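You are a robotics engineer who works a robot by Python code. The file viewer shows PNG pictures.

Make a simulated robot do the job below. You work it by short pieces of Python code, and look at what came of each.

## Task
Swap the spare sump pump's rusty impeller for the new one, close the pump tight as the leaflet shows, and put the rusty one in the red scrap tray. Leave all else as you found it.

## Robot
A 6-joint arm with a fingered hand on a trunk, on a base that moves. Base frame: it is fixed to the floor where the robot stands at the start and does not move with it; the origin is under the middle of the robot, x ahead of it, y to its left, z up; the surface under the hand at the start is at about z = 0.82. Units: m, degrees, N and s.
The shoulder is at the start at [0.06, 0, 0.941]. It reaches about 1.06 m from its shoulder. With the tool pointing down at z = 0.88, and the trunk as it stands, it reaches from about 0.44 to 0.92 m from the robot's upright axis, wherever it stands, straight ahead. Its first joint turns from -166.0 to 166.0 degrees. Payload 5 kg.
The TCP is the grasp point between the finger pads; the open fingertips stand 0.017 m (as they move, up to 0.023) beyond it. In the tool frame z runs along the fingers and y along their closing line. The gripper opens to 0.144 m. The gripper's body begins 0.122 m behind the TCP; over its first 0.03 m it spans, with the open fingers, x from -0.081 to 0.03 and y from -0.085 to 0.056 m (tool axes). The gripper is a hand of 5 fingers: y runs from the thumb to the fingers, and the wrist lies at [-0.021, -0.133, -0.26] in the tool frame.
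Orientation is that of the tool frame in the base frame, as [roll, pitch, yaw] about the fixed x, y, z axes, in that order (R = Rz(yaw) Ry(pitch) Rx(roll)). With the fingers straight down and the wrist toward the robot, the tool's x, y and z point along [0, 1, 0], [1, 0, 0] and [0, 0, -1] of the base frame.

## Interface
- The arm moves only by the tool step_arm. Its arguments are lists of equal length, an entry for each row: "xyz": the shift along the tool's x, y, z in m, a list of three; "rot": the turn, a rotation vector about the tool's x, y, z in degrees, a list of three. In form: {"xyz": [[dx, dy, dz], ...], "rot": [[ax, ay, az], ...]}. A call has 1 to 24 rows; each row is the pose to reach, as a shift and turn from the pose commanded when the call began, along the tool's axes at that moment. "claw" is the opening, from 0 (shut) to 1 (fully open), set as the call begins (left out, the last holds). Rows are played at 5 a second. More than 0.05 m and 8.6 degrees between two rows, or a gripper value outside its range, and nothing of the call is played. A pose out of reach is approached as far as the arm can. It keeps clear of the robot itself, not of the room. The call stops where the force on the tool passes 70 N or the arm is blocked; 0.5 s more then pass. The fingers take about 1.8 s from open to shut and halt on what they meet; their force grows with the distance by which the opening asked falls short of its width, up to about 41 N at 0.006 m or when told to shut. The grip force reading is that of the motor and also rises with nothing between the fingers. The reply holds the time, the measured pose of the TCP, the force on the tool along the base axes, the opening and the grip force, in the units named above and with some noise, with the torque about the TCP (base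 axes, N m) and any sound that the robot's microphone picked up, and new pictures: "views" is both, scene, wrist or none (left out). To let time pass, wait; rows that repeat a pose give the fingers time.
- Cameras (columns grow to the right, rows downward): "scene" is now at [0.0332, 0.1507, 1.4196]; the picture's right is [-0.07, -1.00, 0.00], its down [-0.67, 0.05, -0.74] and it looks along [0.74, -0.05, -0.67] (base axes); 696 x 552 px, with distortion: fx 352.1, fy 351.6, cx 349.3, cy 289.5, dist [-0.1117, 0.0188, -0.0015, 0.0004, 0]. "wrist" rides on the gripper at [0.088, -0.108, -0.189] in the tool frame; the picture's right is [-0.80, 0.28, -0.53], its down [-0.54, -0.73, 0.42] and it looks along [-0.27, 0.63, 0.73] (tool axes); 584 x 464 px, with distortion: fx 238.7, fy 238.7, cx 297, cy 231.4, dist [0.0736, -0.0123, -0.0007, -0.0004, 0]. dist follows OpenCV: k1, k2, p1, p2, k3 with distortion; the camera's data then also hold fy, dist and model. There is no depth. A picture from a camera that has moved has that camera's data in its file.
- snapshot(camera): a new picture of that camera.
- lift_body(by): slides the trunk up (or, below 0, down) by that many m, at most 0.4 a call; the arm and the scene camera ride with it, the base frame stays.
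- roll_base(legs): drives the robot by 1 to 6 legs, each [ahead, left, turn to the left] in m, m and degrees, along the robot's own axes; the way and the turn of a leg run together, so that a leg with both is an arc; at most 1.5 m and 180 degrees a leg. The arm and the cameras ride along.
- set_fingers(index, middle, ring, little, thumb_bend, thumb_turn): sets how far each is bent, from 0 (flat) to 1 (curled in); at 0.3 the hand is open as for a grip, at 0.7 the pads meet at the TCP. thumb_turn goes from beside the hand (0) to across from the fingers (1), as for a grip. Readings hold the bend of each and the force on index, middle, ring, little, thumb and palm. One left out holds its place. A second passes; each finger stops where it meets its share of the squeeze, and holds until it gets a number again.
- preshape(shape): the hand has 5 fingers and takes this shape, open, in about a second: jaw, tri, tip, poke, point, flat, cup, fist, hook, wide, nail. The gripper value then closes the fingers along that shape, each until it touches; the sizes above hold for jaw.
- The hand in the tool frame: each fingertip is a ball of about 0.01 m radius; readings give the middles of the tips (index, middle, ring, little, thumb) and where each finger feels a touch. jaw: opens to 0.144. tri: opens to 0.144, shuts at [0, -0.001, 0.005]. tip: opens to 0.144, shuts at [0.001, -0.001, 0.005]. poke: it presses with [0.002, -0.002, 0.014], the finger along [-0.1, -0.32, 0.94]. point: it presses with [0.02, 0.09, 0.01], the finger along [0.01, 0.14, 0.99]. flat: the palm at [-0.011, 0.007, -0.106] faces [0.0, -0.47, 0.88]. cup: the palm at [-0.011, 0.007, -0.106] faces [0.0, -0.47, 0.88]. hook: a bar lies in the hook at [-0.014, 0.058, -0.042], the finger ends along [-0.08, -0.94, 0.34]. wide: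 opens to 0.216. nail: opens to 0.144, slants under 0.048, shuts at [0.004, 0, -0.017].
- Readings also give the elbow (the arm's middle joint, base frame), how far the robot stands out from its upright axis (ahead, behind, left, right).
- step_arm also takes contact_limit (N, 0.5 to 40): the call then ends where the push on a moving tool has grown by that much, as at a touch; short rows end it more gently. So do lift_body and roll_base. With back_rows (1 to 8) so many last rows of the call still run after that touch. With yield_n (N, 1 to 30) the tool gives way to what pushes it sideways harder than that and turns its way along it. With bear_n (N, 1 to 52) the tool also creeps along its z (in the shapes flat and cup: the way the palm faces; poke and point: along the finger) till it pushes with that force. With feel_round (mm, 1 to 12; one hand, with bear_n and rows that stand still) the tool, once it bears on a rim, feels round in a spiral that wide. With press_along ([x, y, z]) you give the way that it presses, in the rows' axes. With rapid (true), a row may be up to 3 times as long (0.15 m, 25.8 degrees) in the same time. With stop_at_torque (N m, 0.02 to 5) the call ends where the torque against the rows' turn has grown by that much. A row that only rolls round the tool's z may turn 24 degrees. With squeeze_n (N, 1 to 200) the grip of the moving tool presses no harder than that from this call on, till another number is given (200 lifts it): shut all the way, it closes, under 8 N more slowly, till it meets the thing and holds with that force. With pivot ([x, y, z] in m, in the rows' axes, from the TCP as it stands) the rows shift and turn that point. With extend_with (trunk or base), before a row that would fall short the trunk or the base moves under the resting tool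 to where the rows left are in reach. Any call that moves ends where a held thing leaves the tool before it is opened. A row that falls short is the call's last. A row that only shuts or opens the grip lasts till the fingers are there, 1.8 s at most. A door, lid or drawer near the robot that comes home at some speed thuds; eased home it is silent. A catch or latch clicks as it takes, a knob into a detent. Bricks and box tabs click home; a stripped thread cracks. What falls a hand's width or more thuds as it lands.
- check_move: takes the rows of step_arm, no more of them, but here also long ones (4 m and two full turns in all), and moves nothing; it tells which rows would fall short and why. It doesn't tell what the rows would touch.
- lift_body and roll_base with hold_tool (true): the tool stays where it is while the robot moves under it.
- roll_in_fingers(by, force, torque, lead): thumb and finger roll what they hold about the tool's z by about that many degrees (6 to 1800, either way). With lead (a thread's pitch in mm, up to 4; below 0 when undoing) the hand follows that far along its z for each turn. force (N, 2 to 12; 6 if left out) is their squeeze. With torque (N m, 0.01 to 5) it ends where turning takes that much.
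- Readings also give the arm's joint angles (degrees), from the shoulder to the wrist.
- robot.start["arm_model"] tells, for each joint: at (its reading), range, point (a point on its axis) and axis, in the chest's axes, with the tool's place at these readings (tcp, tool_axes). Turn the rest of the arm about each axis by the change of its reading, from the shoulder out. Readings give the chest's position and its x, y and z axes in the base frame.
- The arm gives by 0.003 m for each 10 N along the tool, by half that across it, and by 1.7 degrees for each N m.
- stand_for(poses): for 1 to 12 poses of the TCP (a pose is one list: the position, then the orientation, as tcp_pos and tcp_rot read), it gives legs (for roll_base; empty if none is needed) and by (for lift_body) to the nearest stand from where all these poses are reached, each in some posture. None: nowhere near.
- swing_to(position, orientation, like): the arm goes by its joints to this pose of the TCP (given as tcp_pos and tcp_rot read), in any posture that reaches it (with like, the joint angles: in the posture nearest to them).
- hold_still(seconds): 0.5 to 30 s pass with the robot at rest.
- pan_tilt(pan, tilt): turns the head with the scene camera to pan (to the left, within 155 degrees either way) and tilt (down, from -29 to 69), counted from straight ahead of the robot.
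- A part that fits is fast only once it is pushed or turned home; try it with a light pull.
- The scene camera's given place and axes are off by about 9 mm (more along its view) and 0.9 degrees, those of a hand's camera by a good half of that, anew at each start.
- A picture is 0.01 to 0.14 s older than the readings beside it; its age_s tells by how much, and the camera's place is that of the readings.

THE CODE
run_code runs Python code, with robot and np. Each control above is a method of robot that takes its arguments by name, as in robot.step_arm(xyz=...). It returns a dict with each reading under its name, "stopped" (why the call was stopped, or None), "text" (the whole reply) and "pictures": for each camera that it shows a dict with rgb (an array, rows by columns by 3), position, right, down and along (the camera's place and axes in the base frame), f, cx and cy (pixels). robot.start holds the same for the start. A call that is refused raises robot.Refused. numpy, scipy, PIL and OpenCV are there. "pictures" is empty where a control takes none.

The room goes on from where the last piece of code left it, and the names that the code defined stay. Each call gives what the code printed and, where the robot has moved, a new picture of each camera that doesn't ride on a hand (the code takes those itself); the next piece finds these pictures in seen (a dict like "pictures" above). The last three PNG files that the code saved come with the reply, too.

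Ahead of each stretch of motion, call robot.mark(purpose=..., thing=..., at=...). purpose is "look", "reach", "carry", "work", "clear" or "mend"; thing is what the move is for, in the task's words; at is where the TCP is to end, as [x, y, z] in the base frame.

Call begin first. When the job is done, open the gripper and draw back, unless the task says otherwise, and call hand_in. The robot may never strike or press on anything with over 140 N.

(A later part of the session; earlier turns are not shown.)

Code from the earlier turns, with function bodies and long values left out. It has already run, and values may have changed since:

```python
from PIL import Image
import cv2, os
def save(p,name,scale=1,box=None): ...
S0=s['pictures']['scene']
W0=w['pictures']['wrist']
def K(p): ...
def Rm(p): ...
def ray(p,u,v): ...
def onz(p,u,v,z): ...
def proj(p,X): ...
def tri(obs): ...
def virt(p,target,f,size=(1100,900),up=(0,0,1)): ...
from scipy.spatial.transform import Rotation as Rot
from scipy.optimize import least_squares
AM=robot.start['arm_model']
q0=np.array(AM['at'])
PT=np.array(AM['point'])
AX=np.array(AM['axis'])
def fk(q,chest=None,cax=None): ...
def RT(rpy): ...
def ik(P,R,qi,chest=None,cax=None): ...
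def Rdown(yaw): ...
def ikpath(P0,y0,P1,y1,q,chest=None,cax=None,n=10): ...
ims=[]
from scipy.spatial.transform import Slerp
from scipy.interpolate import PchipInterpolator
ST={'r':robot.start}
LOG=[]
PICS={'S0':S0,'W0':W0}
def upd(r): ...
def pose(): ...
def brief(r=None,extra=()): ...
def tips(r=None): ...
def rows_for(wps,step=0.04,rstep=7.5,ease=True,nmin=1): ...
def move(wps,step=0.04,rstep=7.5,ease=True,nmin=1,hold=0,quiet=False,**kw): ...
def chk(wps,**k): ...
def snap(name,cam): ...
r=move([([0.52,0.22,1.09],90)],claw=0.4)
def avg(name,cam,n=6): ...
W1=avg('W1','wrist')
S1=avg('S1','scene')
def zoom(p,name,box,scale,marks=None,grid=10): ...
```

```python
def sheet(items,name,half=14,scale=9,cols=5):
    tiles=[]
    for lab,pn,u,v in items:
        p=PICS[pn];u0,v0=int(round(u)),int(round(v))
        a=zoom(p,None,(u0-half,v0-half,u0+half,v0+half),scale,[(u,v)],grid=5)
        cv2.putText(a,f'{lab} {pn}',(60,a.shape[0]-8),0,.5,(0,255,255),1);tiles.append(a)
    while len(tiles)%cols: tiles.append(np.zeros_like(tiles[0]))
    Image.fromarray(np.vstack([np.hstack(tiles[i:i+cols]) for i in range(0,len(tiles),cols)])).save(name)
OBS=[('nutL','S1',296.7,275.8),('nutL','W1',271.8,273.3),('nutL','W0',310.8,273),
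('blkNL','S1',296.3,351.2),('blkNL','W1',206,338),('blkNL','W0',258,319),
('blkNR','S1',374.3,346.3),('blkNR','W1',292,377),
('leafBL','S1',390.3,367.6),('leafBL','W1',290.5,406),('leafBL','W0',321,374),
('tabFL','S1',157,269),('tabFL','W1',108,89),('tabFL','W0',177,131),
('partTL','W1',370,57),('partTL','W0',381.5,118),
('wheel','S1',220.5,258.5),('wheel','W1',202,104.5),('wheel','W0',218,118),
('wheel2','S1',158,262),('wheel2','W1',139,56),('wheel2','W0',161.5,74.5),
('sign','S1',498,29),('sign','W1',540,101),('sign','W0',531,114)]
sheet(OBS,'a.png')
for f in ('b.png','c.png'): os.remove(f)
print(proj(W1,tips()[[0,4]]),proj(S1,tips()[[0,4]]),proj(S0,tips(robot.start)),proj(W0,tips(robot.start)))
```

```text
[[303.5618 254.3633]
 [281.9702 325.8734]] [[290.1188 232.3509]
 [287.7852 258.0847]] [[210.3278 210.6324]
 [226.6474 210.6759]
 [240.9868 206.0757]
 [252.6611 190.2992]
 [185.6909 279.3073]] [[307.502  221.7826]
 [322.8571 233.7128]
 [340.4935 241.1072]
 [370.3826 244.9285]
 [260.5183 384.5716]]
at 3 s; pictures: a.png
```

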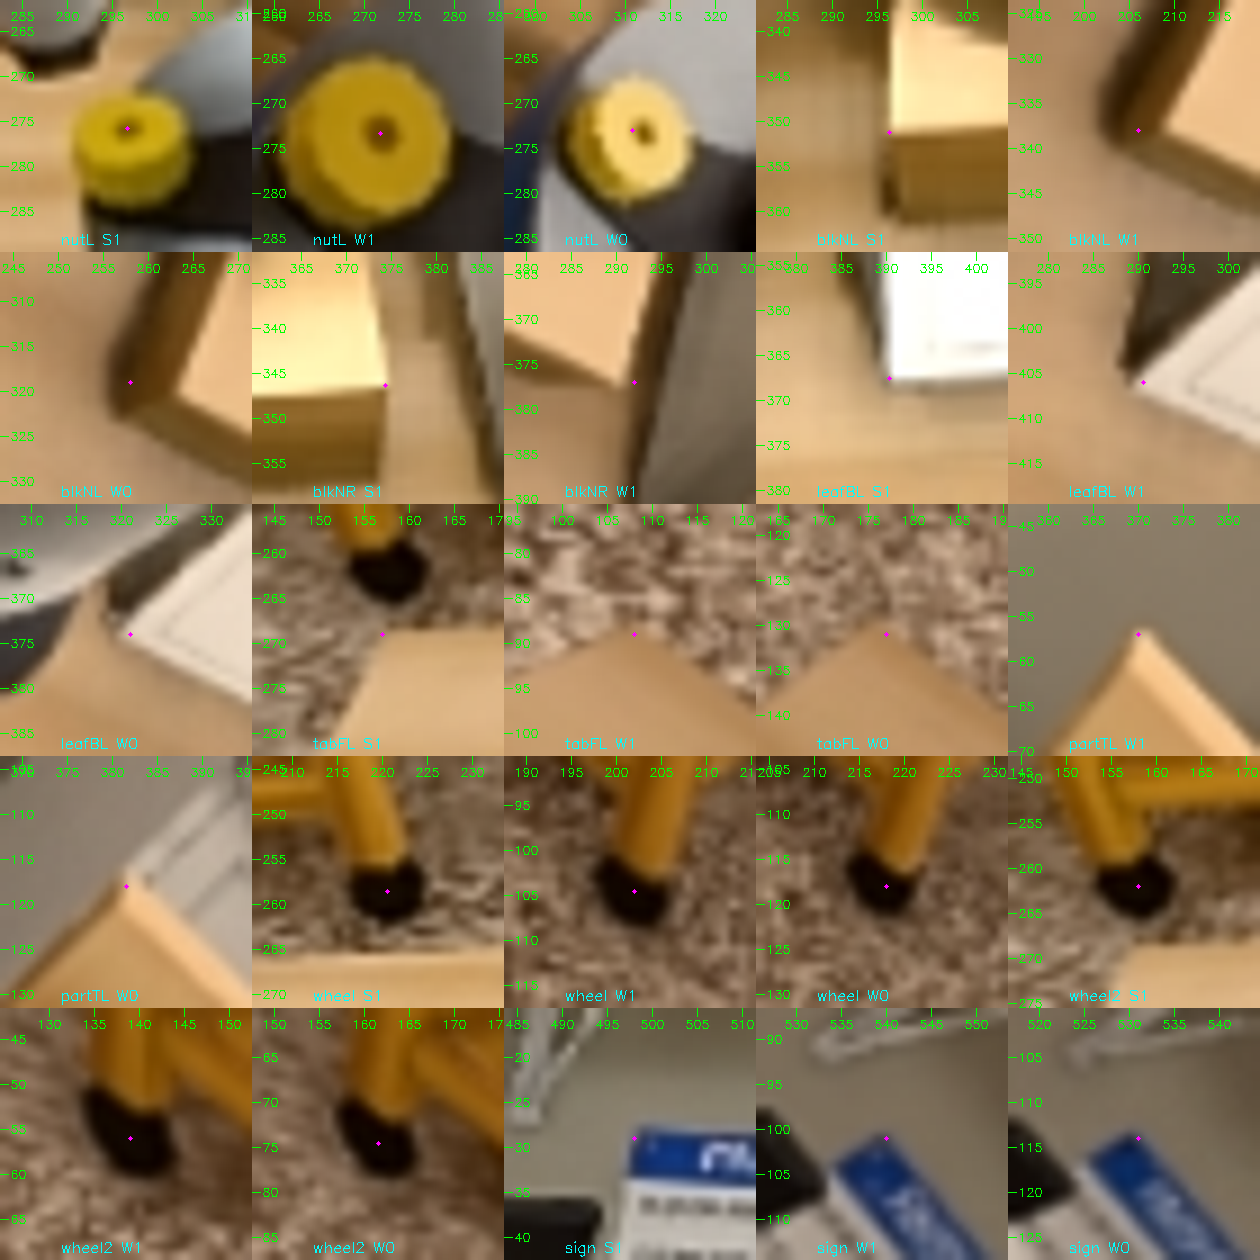

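```python
T0=tips(robot.start);T1=tips()
it=[]
for pn,T,ids in [('W0',T0,[0,1,2,4]),('W1',T1,[0,4]),('S0',T0,[0,1,2,4]),('S1',T1,[4])]:
    for i in ids:
        u,v=proj(PICS[pn],T[i])[0];it.append((f'tip{i} r={PICS[pn]["f"]*.01/np.linalg.norm(T[i]-PICS[pn]["position"]):.1f}',pn,u,v))
def sheetg(items,name,half=20,scale=8,cols=4,gamma=.5):
    tiles=[]
    for lab,pn,u,v in items:
        p=dict(PICS[pn]);p['rgb']=(255*(p['rgb']/255.)**gamma).astype(np.uint8);u0,v0=int(round(u)),int(round(v))
        a=zoom(p,None,(u0-half,v0-half,u0+half,v0+half),scale,[(u,v)],grid=5)
        cv2.putText(a,f'{lab} {pn}',(60,a.shape[0]-8),0,.5,(0,255,255),1);tiles.append(a)
    while len(tiles)%cols: tiles.append(np.zeros_like(tiles[0]))
    Image.fromarray(np.vstack([np.hstack(tiles[i:i+cols]) for i in range(0,len(tiles),cols)])).save(name)
sheetg(it,'a.png')
```

```text
at 3 s; pictures: a.png
```

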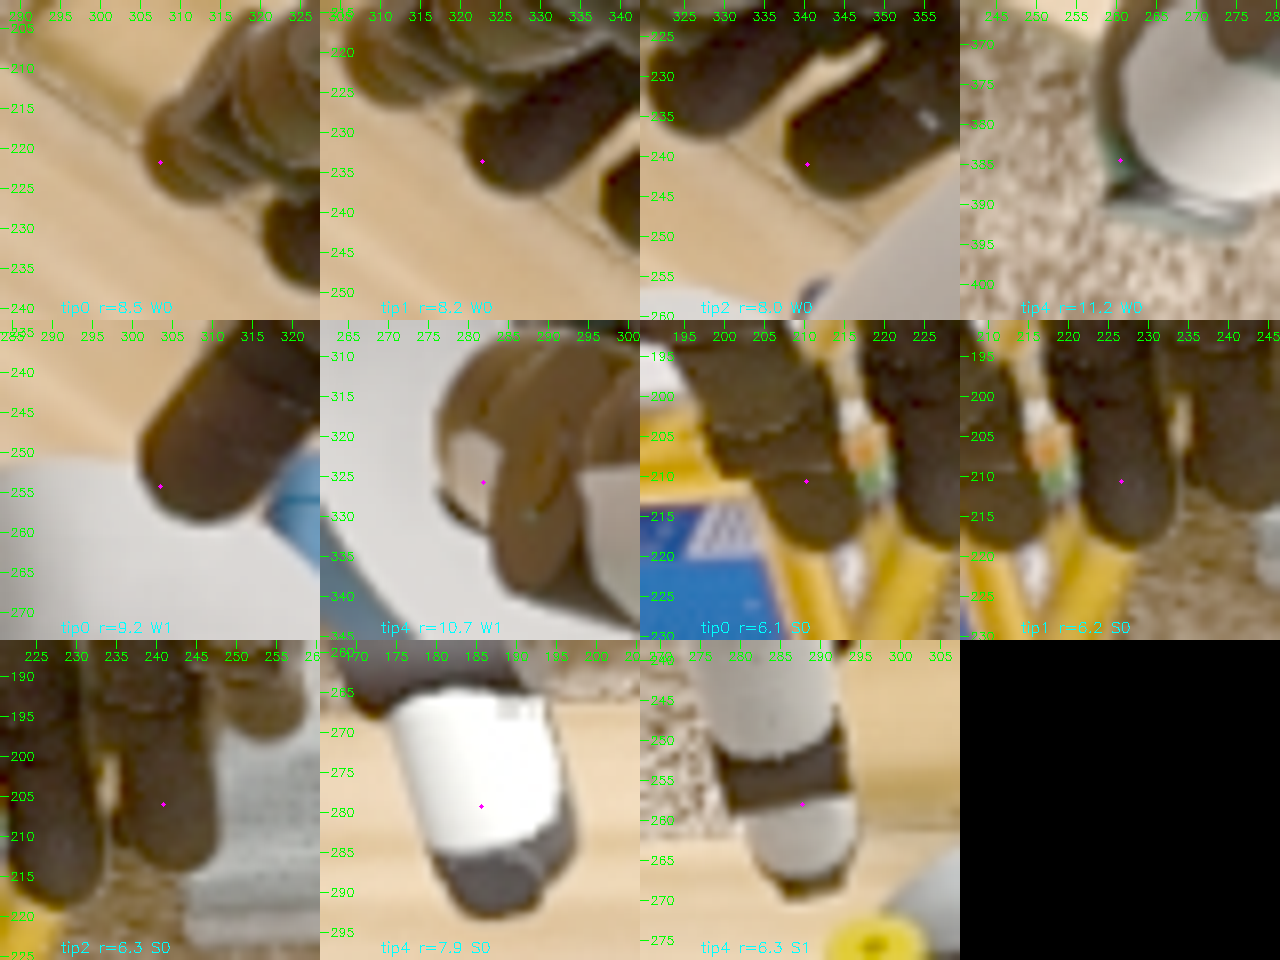

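```python
OBS=[('nutL','S1',296.7,275.9),('nutL','W1',271.9,273.3),('nutL','W0',312.2,273.2),
('blkNL','S1',296.3,351.2),('blkNL','W1',208.8,338.3),('blkNL','W0',263,320.3),
('blkNR','S1',374.3,346.3),('blkNR','W1',290.6,377.5),
('leafBL','S1',390.3,367.6),('leafBL','W1',289,405.9),('leafBL','W0',319.5,374),
('tabFL','S1',157,268.8),('tabFL','W1',108,88.5),('tabFL','W0',177,130.4),
('partTL','W1',370,57),('partTL','W0',381.5,117.5),
('wheel','S1',220.5,258.3),('wheel','W1',201.7,104.2),('wheel','W0',217.3,117.2),
('wheel2','S1',157.8,261.7),('wheel2','W1',138.8,55.3),('wheel2','W0',161.3,73.8),
('sign','S1',498.5,27.8),('sign','W1',540,100.3),('sign','W0',531,113.3)]
KN=[('W0',T0[0],312.3,219.8,1.2),('W0',T0[1],327.7,230.3,1.2),('W0',T0[2],345.3,238,1.2),('W1',T1[0],309,250.8,1.2),('W1',T1[4],286.5,321,2.5),
('S0',T0[0],211,213.2,1.2),('S0',T0[1],227.2,212.8,1.2),('S0',T0[2],241.8,208.4,1.2),('S0',T0[4],187,283.5,2.5),('S1',T1[4],287.7,262,2.5)]
ZC={'tabFL':(0.82,0.004)}
CAL={'S':np.zeros(6),'W':np.zeros(6)}
def cc(p,cal=None):
    if isinstance(p,str): p=PICS[p]
    x=(cal or CAL)['S' if p['f']>300 else 'W'];R=Rm(p);u,_,vt=np.linalg.svd(R);R=u@vt
    q=dict(p);q['position']=np.array(p['position'])+R.T@x[:3]
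    R2=Rot.from_rotvec(x[3:]).as_matrix()@R
    q['right'],q['down'],q['along']=R2;return q
def BA(verbose=True):
    names=sorted({o[0] for o in OBS});X0=[tri([(cc(pn),u,v) for n,pn,u,v in OBS if n==nm])[0] for nm in names]
    def f(x):
        cal={'S':x[:6],'W':x[6:12]};X=dict(zip(names,x[12:].reshape(-1,3)));C={}
        def g(pn):
            if pn not in C: C[pn]=cc(pn,cal)
            return C[pn]
        r=[(proj(g(pn),X[n])[0]-[u,v])/0.6 for n,pn,u,v in OBS]+[(proj(g(pn),P)[0]-[u,v])/s for pn,P,u,v,s in KN]
        r+=[x[:3]/.007,x[3:6]/np.radians(.6),x[6:9]/.004,x[9:12]/np.radians(.4)]+[[(X[n][2]-z)/s] for n,(z,s) in ZC.items()]
        return np.concatenate(r)
    s=least_squares(f,np.r_[CAL['S'],CAL['W'],np.ravel(X0)],loss='soft_l1',x_scale=.01)
    CAL['S']=s.x[:6];CAL['W']=s.x[6:12];X=dict(zip(names,s.x[12:].reshape(-1,3)))
    cov=np.linalg.inv(s.jac.T@s.jac);sd=np.sqrt(np.diag(cov))
    if verbose:
        for k in CAL: print(k,CAL[k][:3]*1000,np.degrees(CAL[k][3:]))
        for i,n in enumerate(names): print(n,X[n],(sd[12+3*i:15+3*i]*1000).round(1),[(pn,(proj(cc(pn),X[n])[0]-[u,v]).round(1).tolist()) for m,pn,u,v in OBS if m==n])
        print([(pn,(proj(cc(pn),P)[0]-[u,v]).round(1).tolist()) for pn,P,u,v,s in KN])
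    return X
X=BA()
print('nutR',onz(cc('S1'),366.3,272.3,X['nutL'][2]))
```

```text
S [-4.039  -2.6934  0.156 ] [-0.1903 -0.3804  0.0878]
W [-7.8223  4.1678 -5.4584] [-0.2026 -0.2956  0.2394]
blkNL [0.487  0.2244 0.8524] [2.6 1.8 4.4] [('S1', [0.1, 0.1]), ('W1', [-0.2, -0.1]), ('W0', [0.4, 0.1])]
blkNR [0.487  0.0651 0.8552] [2.7 2.8 4.9] [('S1', [0.1, -0.1]), ('W1', [-0.1, 0.0])]
leafBL [0.4534 0.0348 0.8236] [2.8 3.2 5.3] [('S1', [-0.1, 0.2]), ('W1', [0.1, 0.2]), ('W0', [0.1, -0.6])]
nutL [0.5677 0.2136 0.9843] [2.4 1.4 3.2] [('S1', [0.1, -0.1]), ('W1', [-0.2, -0.1]), ('W0', [0.1, 0.1])]
partTL [0.8538 0.2666 1.1775] [8.  2.3 3. ] [('W1', [-0.3, 0.1]), ('W0', [0.5, -0.1])]
sign [ 2.6946 -1.0316  1.284 ] [55.9 32.3 11.5] [('S1', [-0.1, -0.0]), ('W1', [-0.3, 0.3]), ('W0', [0.6, -0.2])]
tabFL [0.8293 0.634  0.8194] [5.1 4.2 3.3] [('S1', [0.8, -0.4]), ('W1', [-0.3, 0.1]), ('W0', [-0.1, -0.1])]
wheel [ 2.0108  0.8834 -0.0153] [60.1 22.2 46.4] [('S1', [0.0, -0.0]), ('W1', [-0.3, 0.3]), ('W0', [0.3, -0.4])]
wheel2 [ 2.004   1.3247 -0.0142] [55.8 34.4 43.5] [('S1', [-0.2, 0.1]), ('W1', [-0.2, 0.3]), ('W0', [0.4, -0.4])]
[('W0', [0.3, -0.4]), ('W0', [-0.2, 1.0]), ('W0', [-0.6, 0.6]), ('W1', [0.2, 0.2]), ('W1', [3.1, -1.4]), ('S0', [-0.5, -0.1]), ('S0', [-0.3, 0.4]), ('S0', [-0.5, 0.3]), ('S0', [-0.7, -1.0]), ('S1', [0.3, -1.2])]
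nutR [0.5692 0.0776 0.9843]
at 3 s; pictures: none, as the robot has not moved
```

```python
robot.mark(purpose='reach',thing='left thumb nut of the pump',at=[0.568,0.2136,0.987])
r=move([([0.5677,0.2140,1.022],90)],step=0.03,claw=0.3)
W2=avg('W2','wrist');S2=avg('S2','scene')
print(tips())
a=zoom(W2,'a.png',(240,220,370,350),8,proj(cc(W2),np.vstack([X['nutL'],tips()[[0,4]]])))
zoom(W2,'b.png',(280,290,584,464),4)
```

```text
{'t': 4.1, 'stopped': None, 'tcp_pos': [0.5665, 0.2145, 1.0219], 'tcp_rot': [-179.9, 0.1, 90.0], 'force': [0.5, 0.3, 0.0], 'torque': [0.01, -0.01, -0.01], 'grip_width': 0.0416, 'finger_force': 0.0, 'finger forces': [0.0, 0.1, 0.0, 0.0, 0.0, 0.0]}
[[0.5961 0.2145 1.017 ]
 [0.5612 0.2024 1.0895]
 [0.5563 0.1803 1.1004]
 [0.5556 0.1632 1.1099]
 [0.5358 0.2147 1.0179]]
at 4 s; pictures: scene, a.png, b.png
```

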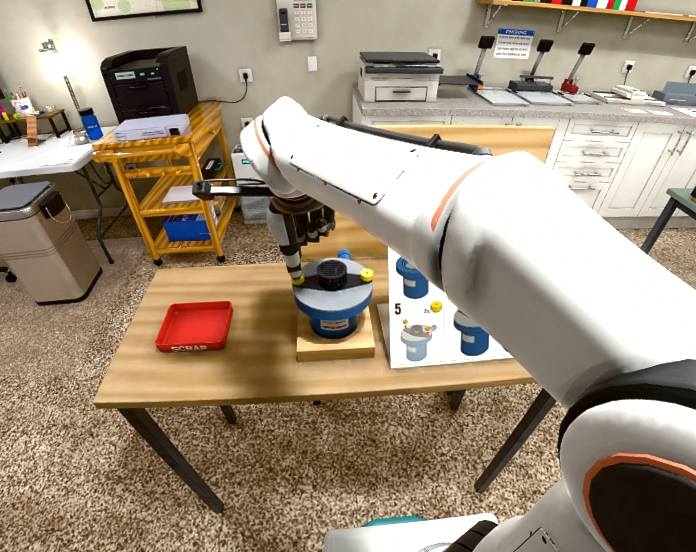

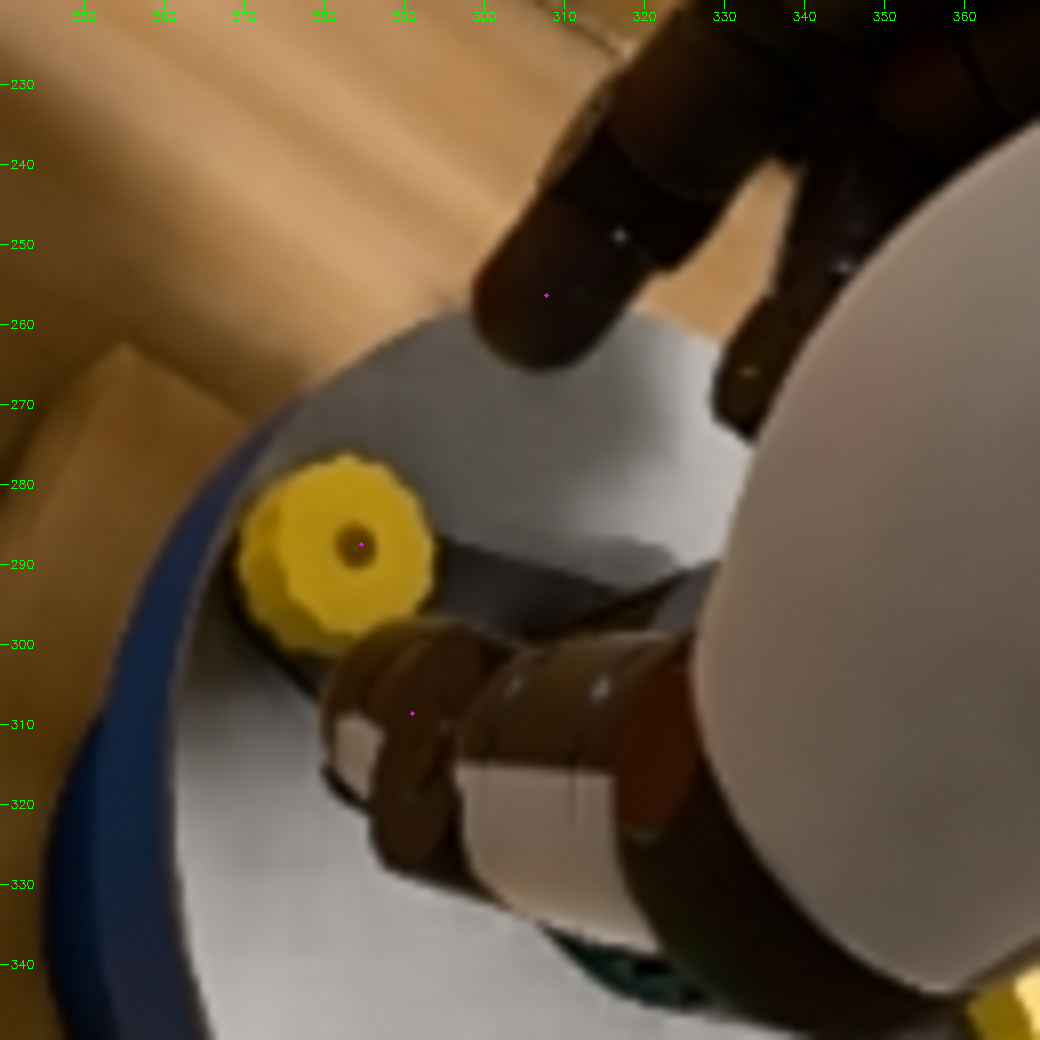

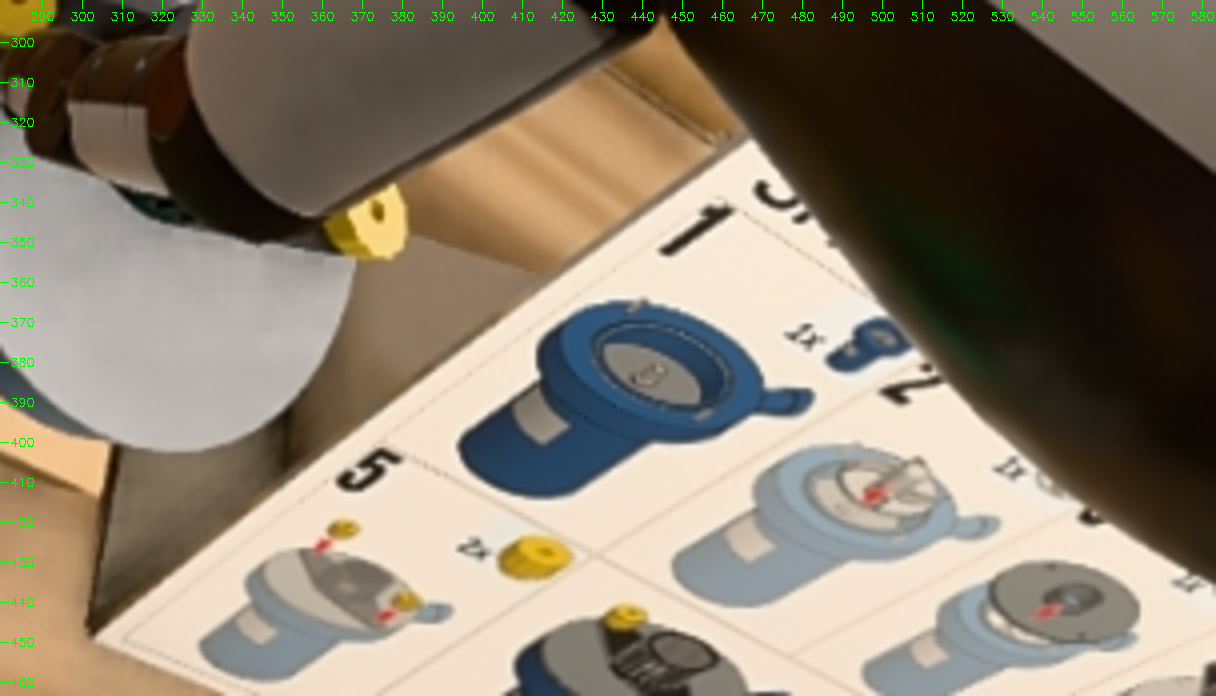

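```python
OBS+=[('nutL','W2',283.9,287.7),('nutR','S1',366.3,272.3),('nutR','W2',373.8,342.3),('leafBL','W2',303,448.5),('blkNR','W2',304.3,413.7),
('lfNut','S1',435.7,303.7),('lfNut','W2',416,427.3),('lf1','S1',396.3,235.2),('lf1','W2',462.8,342.5)]
KN+=[('W2',tips()[0],307,257,1.2)]
X=BA()
# leaflet plane
bl=X['leafBL'];n=np.cross(X['lfNut']-bl,X['lf1']-bl);n/=np.linalg.norm(n);print('n',n)
def onplane(p,u,v,P,n):
    o,d=ray(p,u,v);return o+d*((P-o)@n)/(d@n)
tl=onplane(cc('S1'),386.5,217.7,bl,n);br=onplane(cc('W0'),436,437,bl,n);print('TL',tl,'BR',br)
def rect(p,O,ex,ey,w,h,res):
    uu,vv=np.meshgrid(np.arange(int(w/res))*res,np.arange(int(h/res))*res)
    P=O+uu[...,None]*ex+vv[...,None]*ey
    q=proj(p,P.reshape(-1,3)).reshape(*uu.shape,2).astype(np.float32)
    return cv2.remap(p['rgb'],q[...,0],q[...,1],cv2.INTER_CUBIC)
ey=(bl-tl)/np.linalg.norm(bl-tl);ex=np.cross(ey,n);ex*=np.sign(-ex[1])
Image.fromarray(rect(cc('W2'),tl,ex,ey,.42,.31,.0003)).save('a.png')
Image.fromarray(rect(cc('W1'),tl,ex,ey,.42,.31,.0003)).save('b.png')
```

```text
S [-3.2645 -3.5316  0.1839] [-0.0892 -0.2975  0.073 ]
W [-6.9936  3.7604 -5.8282] [-0.1576 -0.1577  0.2619]
blkNL [0.4866 0.2247 0.8523] [2.1 1.7 4. ] [('S1', [0.1, 0.1]), ('W1', [-0.3, -0.1]), ('W0', [0.4, 0.1])]
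blkNR [0.4865 0.0655 0.8549] [1.9 2.6 3.8] [('S1', [0.0, -0.0]), ('W1', [-0.4, 0.0]), ('W2', [0.3, -0.0])]
leafBL [0.453  0.035  0.8239] [2.  2.9 4. ] [('S1', [-0.0, 0.1]), ('W1', [0.1, 0.3]), ('W0', [0.2, -0.5]), ('W2', [-0.1, -0.0])]
lf1 [0.587  0.0217 1.0566] [2.3 2.8 2.3] [('S1', [0.0, -0.0]), ('W2', [-0.0, 0.0])]
lfNut [ 0.5186 -0.057   0.9372] [2.1 3.5 3.3] [('S1', [-0.0, 0.1]), ('W2', [0.0, -0.0])]
nutL [0.5677 0.2139 0.9839] [2.  1.3 2.8] [('S1', [0.1, -0.1]), ('W1', [-0.5, -0.0]), ('W0', [0.0, 0.1]), ('W2', [0.2, -0.0])]
nutR [0.5671 0.0782 0.9855] [2.  2.4 2.7] [('S1', [-0.0, 0.0]), ('W2', [0.0, -0.0])]
partTL [0.8533 0.2669 1.1775] [7.8 2.2 2.9] [('W1', [-0.4, 0.1]), ('W0', [0.6, -0.1])]
sign [ 2.6963 -1.03    1.2785] [54.3 31.2  8.6] [('S1', [-0.1, 0.0]), ('W1', [-0.4, 0.4]), ('W0', [0.7, -0.2])]
tabFL [0.8287 0.6349 0.8193] [4.8 3.4 3.4] [('S1', [0.7, -0.4]), ('W1', [-0.3, 0.1]), ('W0', [-0.1, -0.1])]
wheel [ 2.0078  0.8861 -0.0169] [59.2 21.3 46.5] [('S1', [0.0, 0.0]), ('W1', [-0.3, 0.3]), ('W0', [0.3, -0.4])]
wheel2 [ 2.0004  1.3271 -0.015 ] [55.3 34.  43.9] [('S1', [-0.2, 0.1]), ('W1', [-0.2, 0.3]), ('W0', [0.5, -0.4])]
[('W0', [0.2, -0.2]), ('W0', [-0.3, 1.1]), ('W0', [-0.7, 0.8]), ('W1', [-0.0, 0.4]), ('W1', [2.7, -1.4]), ('S0', [-0.5, -0.1]), ('S0', [-0.4, 0.4]), ('S0', [-0.6, 0.3]), ('S0', [-0.8, -0.9]), ('S1', [0.3, -1.2]), ('W2', [0.6, -0.4])]
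n [-0.8666 -0.0035  0.4991]
TL [0.6035 0.0399 1.0853] BR [ 0.4537 -0.3722  0.8223]
at 4 s; pictures: a.png, b.png
```

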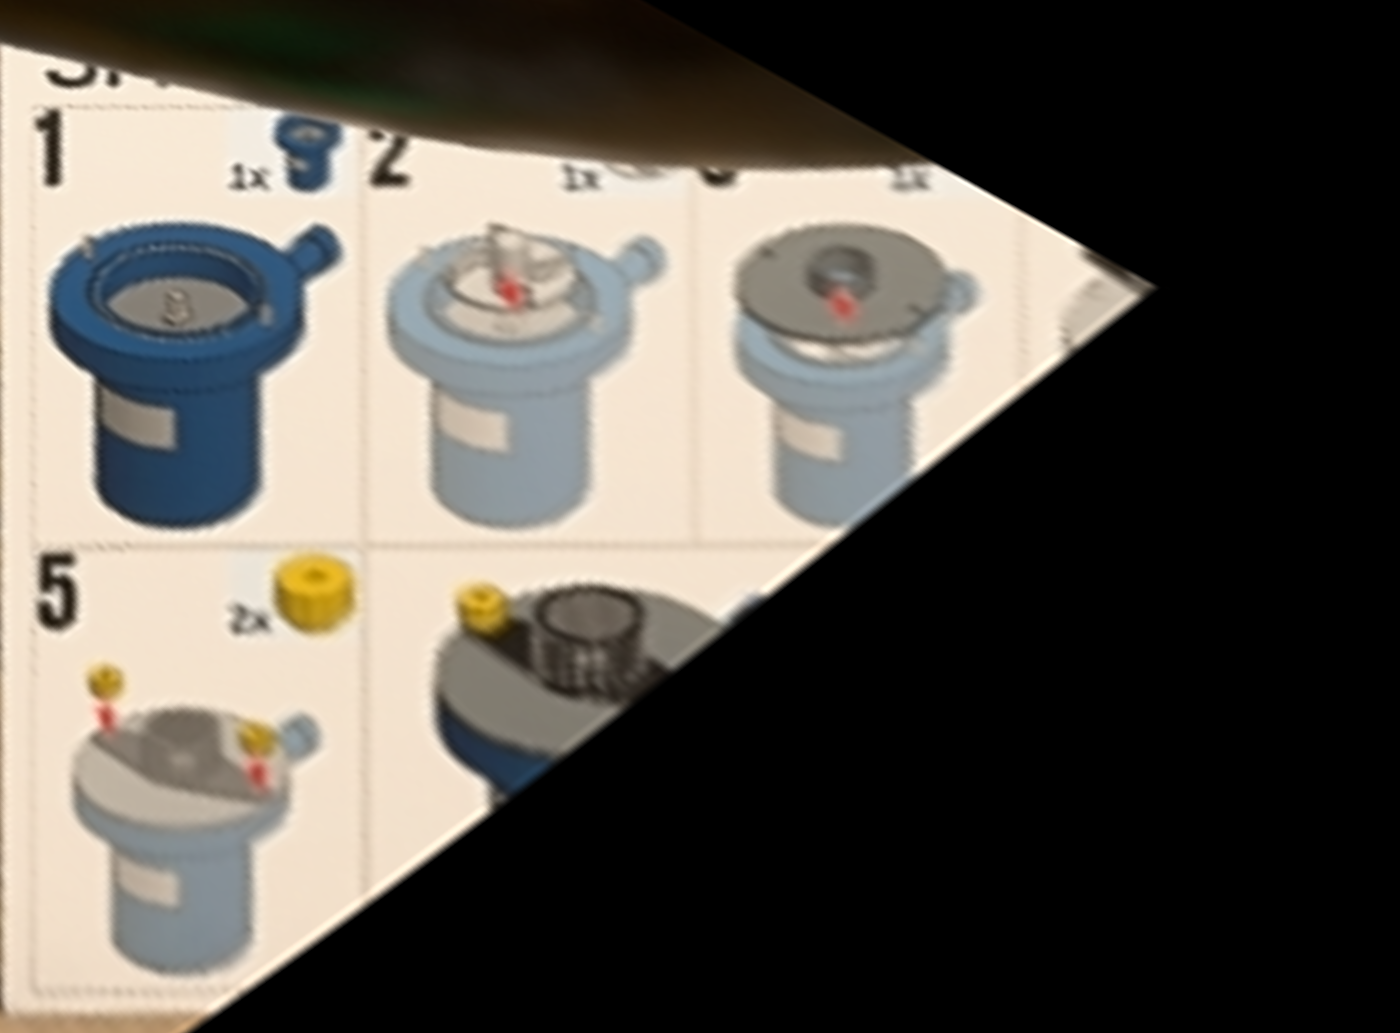

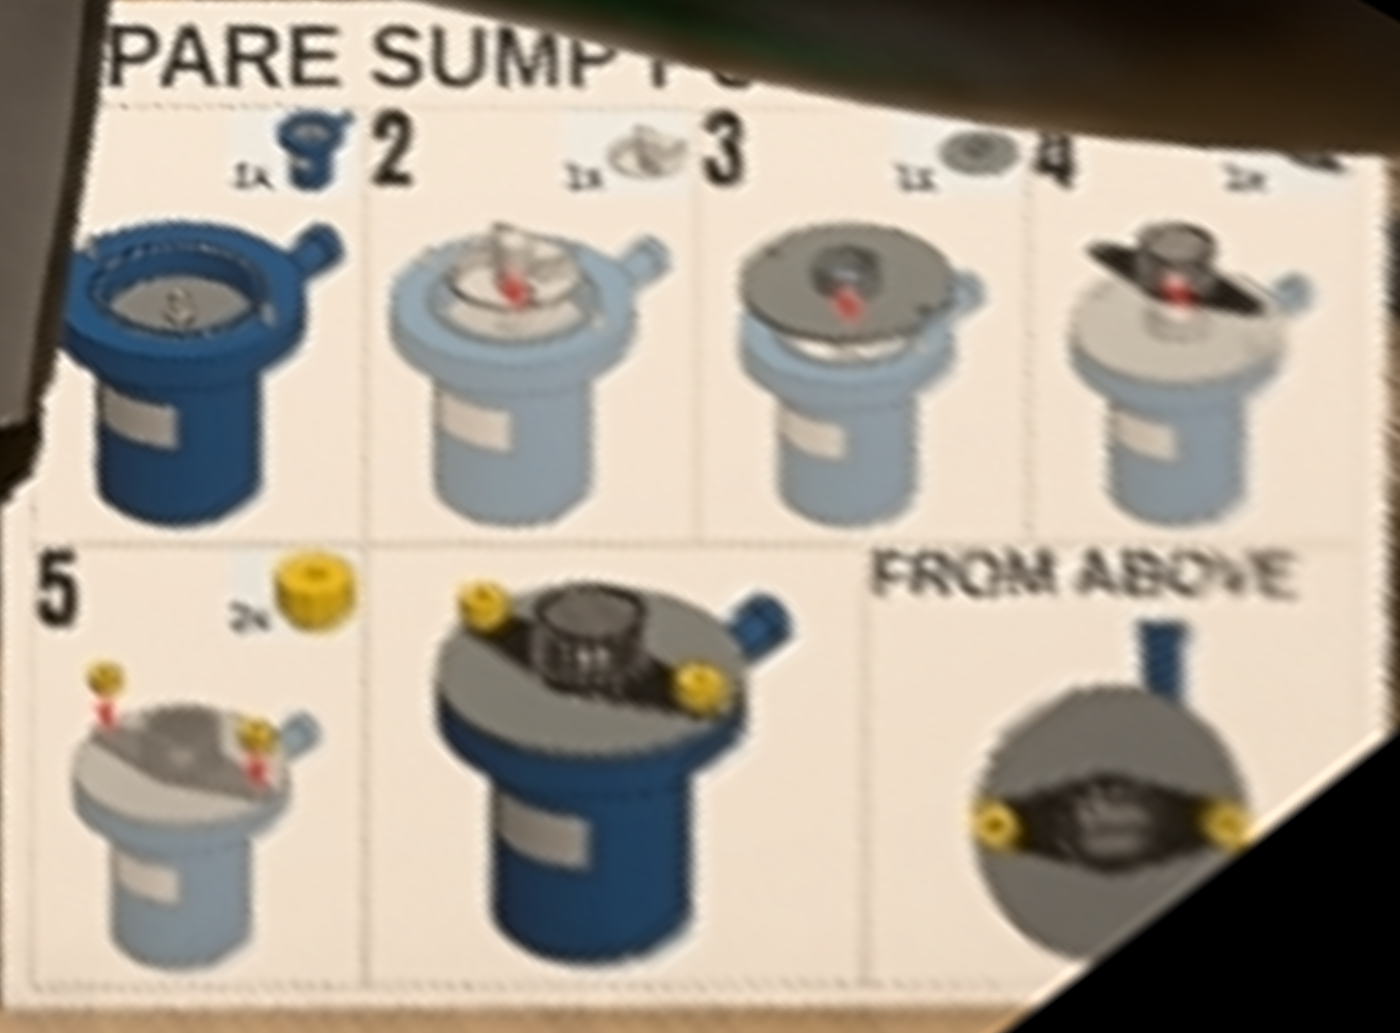

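```python
from scipy.ndimage import map_coordinates, gaussian_filter
def circ(c,r,ang): a=np.radians(ang);return np.c_[c[0]+r*np.cos(a),c[1]+r*np.sin(a),np.full(len(a),c[2])]
def edges(p,c,r,ang,w=3,chan=None,sign=0):
    P=proj(p,circ(c,r,ang));Q=proj(p,circ(c,r,ang+.5));t=Q-P;nn=np.c_[t[:,1],-t[:,0]];nn/=np.linalg.norm(nn,axis=1)[:,None]
    nn*=np.sign(((P-proj(p,c))*nn).sum(1))[:,None]
    s=np.arange(-w,w+.01,.1);G=P[:,None]+s[None,:,None]*nn[:,None]
    im=p['rgb'].astype(float)
    ims=[im[...,k] for k in range(3)] if chan is None else [im@np.array(chan)]
    g=[np.gradient(map_coordinates(gaussian_filter(i,.5),[G[...,1],G[...,0]],order=3),axis=1) for i in ims]
    g=np.sqrt(sum(x**2 for x in g)) if not sign else g[0]*sign
    k=g.argmax(1);ok=(k>0)&(k<len(s)-1)
    return G[np.arange(len(P)),k][ok]
def fitcirc(views,c,r,fix={},w=3,it=3,chan=None,sign=0,show=None):
    x=np.r_[c,r].astype(float);free=[i for i in range(4) if 'xyzr'[i] not in fix]
    for k,v in fix.items(): x['xyzr'.index(k)]=v
    for _ in range(it):
        E=[(p,edges(p,x[:3],x[3],np.array(a,float),w,chan,sign)) for p,a in views]
        RY=[(p,np.array([ray(p,u,v)[1] for u,v in e])) for p,e in E]
        def f(y):
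            z=x.copy();z[free]=y;o=[]
            for p,d in RY:
                P=p['position']+d*((z[2]-p['position'][2])/d[:,2])[:,None]
                o.append((np.linalg.norm(P[:,:2]-z[:2],axis=1)-z[3])*p['f']/np.linalg.norm(z[:3]-p['position']))
            return np.concatenate(o)
        s=least_squares(f,x[free],loss='cauchy',f_scale=.4,x_scale=.01);x[free]=s.x;w=max(1.5,w*.7)
    if show:
        t=[]
        for (p,e) in E:
            q=proj(p,circ(x[:3],x[3],np.arange(0,360,10.)));m=q.mean(0).astype(int);h=int(np.abs(q-m).max()+10);sc=max(2,600//(2*h))
            a=zoom(p,None,(m[0]-h,m[1]-h,m[0]+h,m[1]+h),sc,q);t.append(cv2.resize(a,(600,600)))
        Image.fromarray(np.hstack(t)).save(show)
    return x,float(np.median(np.abs(s.fun)))
cov_,e=fitcirc([(cc('S1'),np.r_[120:245:3,-50:-20:3,20:55:3]),(cc('W1'),np.r_[20:70:3,110:235:3]),(cc('W2'),np.r_[35:70:3,110:245:3])],[.5675,.146,.966],.08,w=4,show='a.png');print('cover',cov_,e)
cap_,e=fitcirc([(cc('S1'),np.r_[-60:60:5,130:230:5]),(cc('W1'),np.r_[-30:160:5])],[.5675,.146,1.002],.027,w=3,show='b.png');print('cap',cap_,e)
qc=np.array(ST['r']['joint angles']);ch=np.array(ST['r']['chest position'])
for dz in (0,.12,.24):
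  for y1 in (45,0,-45,-70,-90,135,180,225,270,290):
    q,e=ikpath([.567,.21,1.13],90,[.567,.078,1.13],y1,qc,ch+[0,0,dz],n=24);q2,e2=ikpath([.567,.078,1.13],y1,[.567,.078,.986],y1,q,ch+[0,0,dz],n=4)
    print(dz,y1,q.round(0),q2.round(0),round(e2,4))
```

```text
cover [0.5671 0.1456 0.966  0.0802] 0.17347474864788992
cap [0.5681 0.1455 0.9981 0.0288] 0.15103694390743513
0 45 [-22.  -2.   0.  84. -64.  99.  36.] [-22.  -3.   0. 106. -59.  78.  57.] 0.0
0 0 [-24.  16.   0.  63. -98. 149.  41.] [-24.  13.   0.  87. -74. 118.  75.] 0.0
0 -45 [ -19.   18.    0.   61. -112.  180.   53.] [-18.  28.   0.  65. -97. 168.  70.] 0.0
0 -70 [-14.  18.   0.  61. -97. 180.  80.] [-13.  29.   0.  64. -95. 180.  82.] 0.015
0 -90 [ -9.  19.   0.  59. -84. 180. 102.] [ -9.  30.   0.  62. -84. 180. 101.] 0.0166
0 135 [  4.  -2.   0.  84.   3.  88. -77.] [  4.  -3.   0. 106.  15.  66. -81.] 0.0
0 180 [   6.   16.    0.   62.   -9.  129. -134.] [   6.   13.    0.   86.    4.  104. -133.] 0.0
0 225 [   1.   24.    0.   51.  -58.  180. -211.] [   0.   29.    0.   65.  -94.  213. -251.] 0.0
0 270 [  -9.   19.    0.   59.  -84.  180. -258.] [  -9.   30.    0.   62.  -84.  180. -259.] 0.0166
0 290 [ -14.   18.    0.   61.  -97.  180. -280.] [ -13.   29.    0.   64.  -95.  180. -278.] 0.015
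0.12 45 [-22.  -4.   0. 103. -60.  81.  53.] [-22.   2.   0. 118. -60.  62.  74.] 0.0
0.12 0 [-24.  13.   0.  84. -76. 122.  71.] [-24.  17.   0.  98. -64. 100.  93.] 0.0
0.12 -45 [ -18.   27.    0.   64. -109.  180.   58.] [ -18.   31.    0.   79. -149.  229.   21.] 0.0
0.12 -70 [-13.  27.   0.  64. -96. 180.  81.] [ -13.   35.    0.   71. -129.  218.   48.] 0.0
0.12 -90 [ -9.  28.   0.  62. -84. 180. 101.] [  -9.   37.    0.   70. -118.  217.   66.] 0.0
0.12 135 [  4.  -4.   0. 103.  13.  69. -80.] [  4.   2.   0. 117.  29.  50. -89.] 0.0
0.12 180 [   6.   13.    0.   83.    2.  108. -133.] [   6.   17.    0.   98.   13.   87. -136.] 0.0
0.12 225 [   0.   29.    0.   61.  -38.  154. -194.] [   0.   31.    0.   78.  -16.  121. -179.] 0.0
0.12 270 [  -9.   28.    0.   62.  -84.  180. -259.] [  -9.   37.    0.   70. -118.  217. -294.] 0.0
0.12 290 [ -13.   27.    0.   64.  -96.  180. -279.] [ -13.   35.    0.   71. -129.  218. -312.] 0.0
0.24 45 [-22.   0.   0. 116. -60.  65.  71.] [-22.  13.   0. 124. -69.  49.  96.] 0.0
0.24 0 [-24.  16.   0.  97. -66. 103.  90.] [-24.  26.   0. 104. -60.  84. 108.] 0.0
0.24 -45 [-18.  30.   0.  77. -68. 136. 102.] [-18.  38.   0.  85. -52. 111. 121.] 0.0
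0.24 -70 [-13.  34.   0.  69. -65. 149. 112.] [-13.  42.   0.  78. -45. 119. 133.] 0.0
0.24 -90 [ -9.  36.   0.  67. -56. 150. 128.] [ -9.  43.   0.  76. -36. 120. 147.] 0.0
0.24 135 [  4.   0.   0. 115.  26.  53. -87.] [   4.   13.    0.  124.   50.   37. -108.] 0.0
0.24 180 [   6.   16.    0.   96.   11.   90. -135.] [   6.   26.    0.  104.   22.   73. -141.] 0.0
0.24 225 [   0.   30.    0.   76.  -19.  126. -181.] [   0.   38.    0.   85.   -7.  104. -176.] 0.0
0.24 270 [  -9.   36.    0.   67.  -56.  150. -232.] [  -9.   43.    0.   76.  -36.  120. -213.] 0.0
0.24 290 [ -13.   34.    0.   69.  -65.  149. -248.] [ -13.   42.    0.   78.  -45.  119. -227.] 0.0
at 4 s; pictures: a.png, b.png
```

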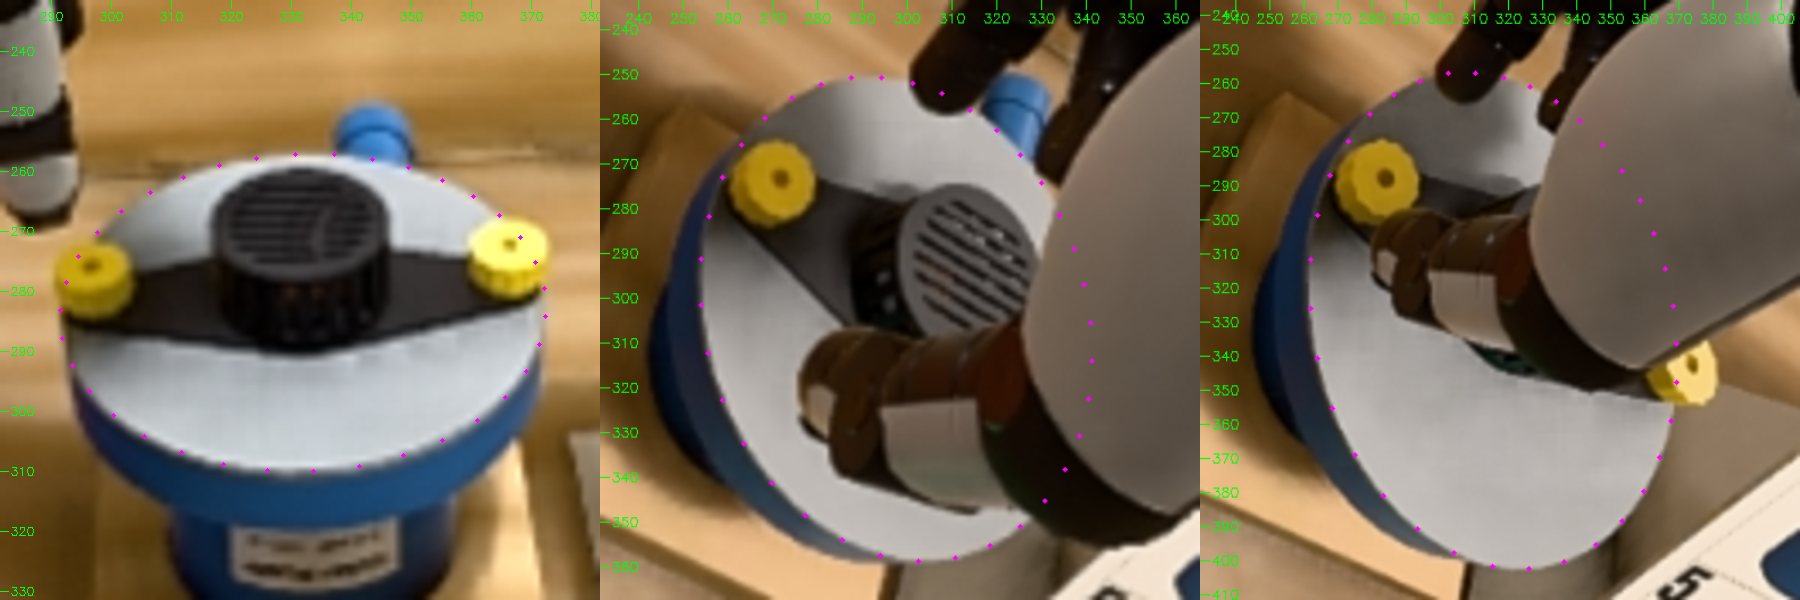

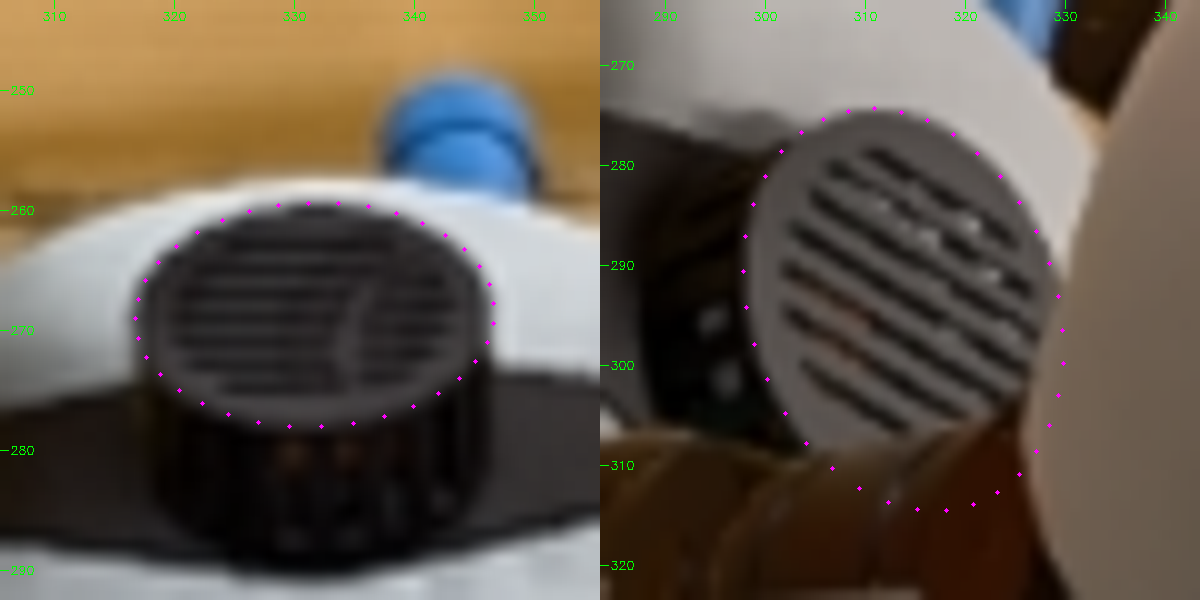

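```python
r=move([([0.5680,0.2139,0.9842],90)],step=0.012,contact_limit=3,claw=0.27)
print(tips()[[0,4]])
W3=avg('W3','wrist',3)
zoom(W3,'a.png',(250,230,350,340),8,proj(cc(W3),np.vstack([X['nutL'],tips()[[0,4]]])))
os.remove('b.png')
```

```text
{'t': 6.0, 'stopped': None, 'tcp_pos': [0.5672, 0.2164, 0.9855], 'tcp_rot': [180.0, 0.1, 89.9], 'force': [0.3, 0.1, 1.4], 'torque': [0.01, -0.05, -0.04], 'grip_width': 0.0363, 'finger_force': 0.0, 'finger forces': [1.2, 0.0, 0.0, 0.0, 0.1, 0.0]}
[[0.5957 0.2161 0.9794]
 [0.5365 0.2166 0.9814]]
at 6 s; pictures: scene, a.png
```

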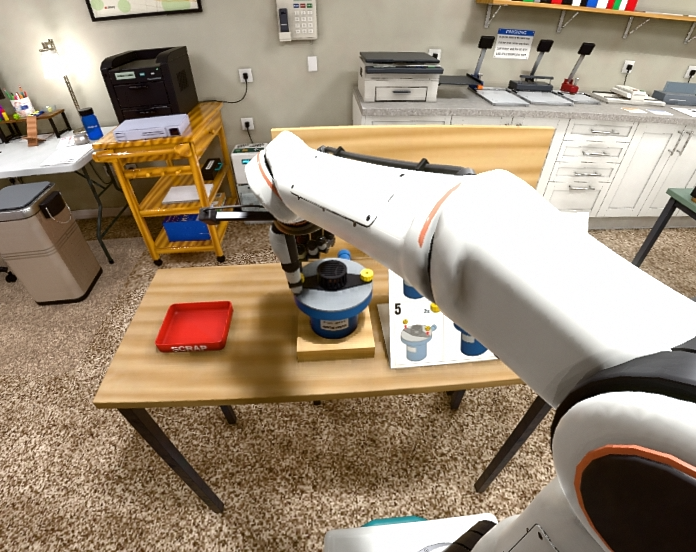

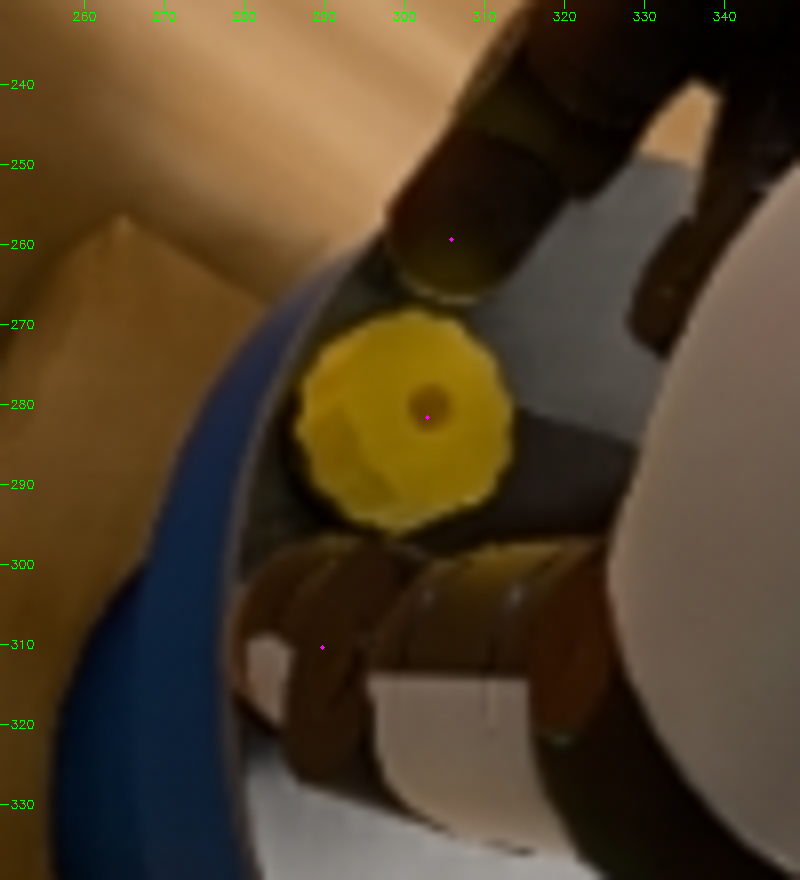

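```python
print(ST['r']['text'])
for i in range(4):
    s=robot.snapshot(camera='wrist');print(s['pictures']['wrist']['position'],s['pictures']['wrist']['along'])
print(s['text'])
print(onz(cc(W3),303,280.2,0.984),onz(cc(W3),303,280.2,0.987))
print(tri([(cc('W3'),303,280.2),(cc('W2'),283.9,287.7),(cc('W1'),271.9,273.3),(cc('S1'),296.7,275.9)]))
```

```text
t: 6.0
tcp_pos: [0.5672, 0.2164, 0.9855]
tcp_rot: [180.0, 0.1, 89.9]
force: [0.3, 0.1, 1.4]
torque: [0.01, -0.05, -0.04]
grip_width: 0.0363
finger_force: 0.0
shape: tip
bend: [0.59, 0.93, 0.95, 0.96, 0.6, 1.0]
finger forces: [1.2, 0.0, 0.0, 0.0, 0.1, 0.0]
fingertips: [[-0.0002, 0.0285, 0.0061], [-0.0115, -0.0063, -0.0672], [-0.0343, -0.0103, -0.0784], [-0.0519, -0.0125, -0.0887], [0.0002, -0.0307, 0.0041]]
touch: [[0.0043, 0.0306, 0.0181], -, -, -, -]
joint angles: [-27.3, -4.4, 0.0, 106.8, -36.8, 53.7, 24.3]
elbow: [0.0703, 0.0061, 1.2979]
joints allow a turn about the tool's z of: [110.0, -130.0]
trunk travel left (down, up): [-0.35, 0.24]
robot x, y, heading: [0.0013, -0.0003, 0.0]
stands out: [0.633, 0.319, 0.321, 0.319]
chest position: [0.0013, 0.0017, 0.9402]
chest axes: [[1.0, 0.0, -0.0005], [0.0, 1.0, -0.0008], [0.0005, 0.0008, 1.0]]
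head pan, tilt: [-4.1, 42.1]
[0.4611 0.3046 1.1755] [ 0.6269 -0.2692 -0.7311]
[0.4611 0.3046 1.1755] [ 0.6269 -0.2692 -0.7311]
[0.4611 0.3046 1.1755] [ 0.6269 -0.2692 -0.7311]
[0.4611 0.3046 1.1755] [ 0.6269 -0.2692 -0.7311]
taken
[0.5691 0.2143 0.984 ] [0.5673 0.2158 0.987 ]
(array([0.5683, 0.2139, 0.9836]), [array([-0.1,  1. ]), array([ 0.3, -0.4]), array([-0.5, -0.3]), array([ 0.2, -0.2])])
at 6 s; pictures: none, as the robot has not moved
```

```python
robot.mark(purpose='work',thing='left thumb nut: unscrew',at=[0.569,0.2143,0.992])
r=move([([0.5690,0.2143,0.9880],90)])
r=upd(robot.roll_in_fingers(by=-1800,force=8,lead=-1.0));print(r['text'])
W4=avg('W4','wrist',3)
zoom(W4,'a.png',(250,230,350,340),8,proj(cc(W4),np.vstack([X['nutL'],tips()[[0,4]]])))
```

```text
{'t': 6.6, 'stopped': None, 'tcp_pos': [0.5693, 0.2116, 0.9883], 'tcp_rot': [-179.9, 0.1, 89.9], 'force': [-0.2, -0.6, 0.0], 'torque': [-0.02, -0.04, -0.01], 'grip_width': 0.0389, 'finger_force': 0.0, 'finger forces': [0.0, 0.0, 0.0, 0.0, 0.0, 0.0]}
t: 44.8
tcp_pos: [0.5711, 0.2187, 0.9929]
tcp_rot: [-179.4, -0.4, -159.9]
force: [0.9, 1.4, 0.1]
torque: [0.01, -0.04, 0.0]
grip_width: 0.0181
finger_force: 7.3
shape: tip
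bend: [0.65, 1.0, 1.0, 1.0, 0.64, 1.0]
finger forces: [6.8, 0.1, 0.1, 0.0, 6.0, 0.1]
fingertips: [[0.0017, 0.0183, 0.005], [-0.0122, -0.0023, -0.0834], [-0.0347, -0.006, -0.0928], [-0.0534, -0.0083, -0.0999], [-0.0001, -0.0222, 0.0042]]
touch: [[0.0034, 0.0111, 0.0059], -, -, -, [0.0023, -0.0133, 0.0062]]
joint angles: [-10.1, 22.7, 0.0, 72.3, -1.1, 112.5, -137.7]
elbow: [0.2282, 0.0298, 1.2504]
trunk travel left (down, up): [-0.35, 0.24]
robot x, y, heading: [0.0013, -0.0003, 0.0]
stands out: [0.704, 0.319, 0.319, 0.319]
chest position: [0.0015, 0.0015, 0.9405]
chest axes: [[1.0, 0.0, -0.0013], [0.0, 1.0, -0.0009], [0.0013, 0.0009, 1.0]]
head pan, tilt: [-4.1, 42.1]
fingers rolled: -119.0
strokes: 5
stopped: the arm has no room for the strokes
at 45 s; pictures: scene, a.png
```

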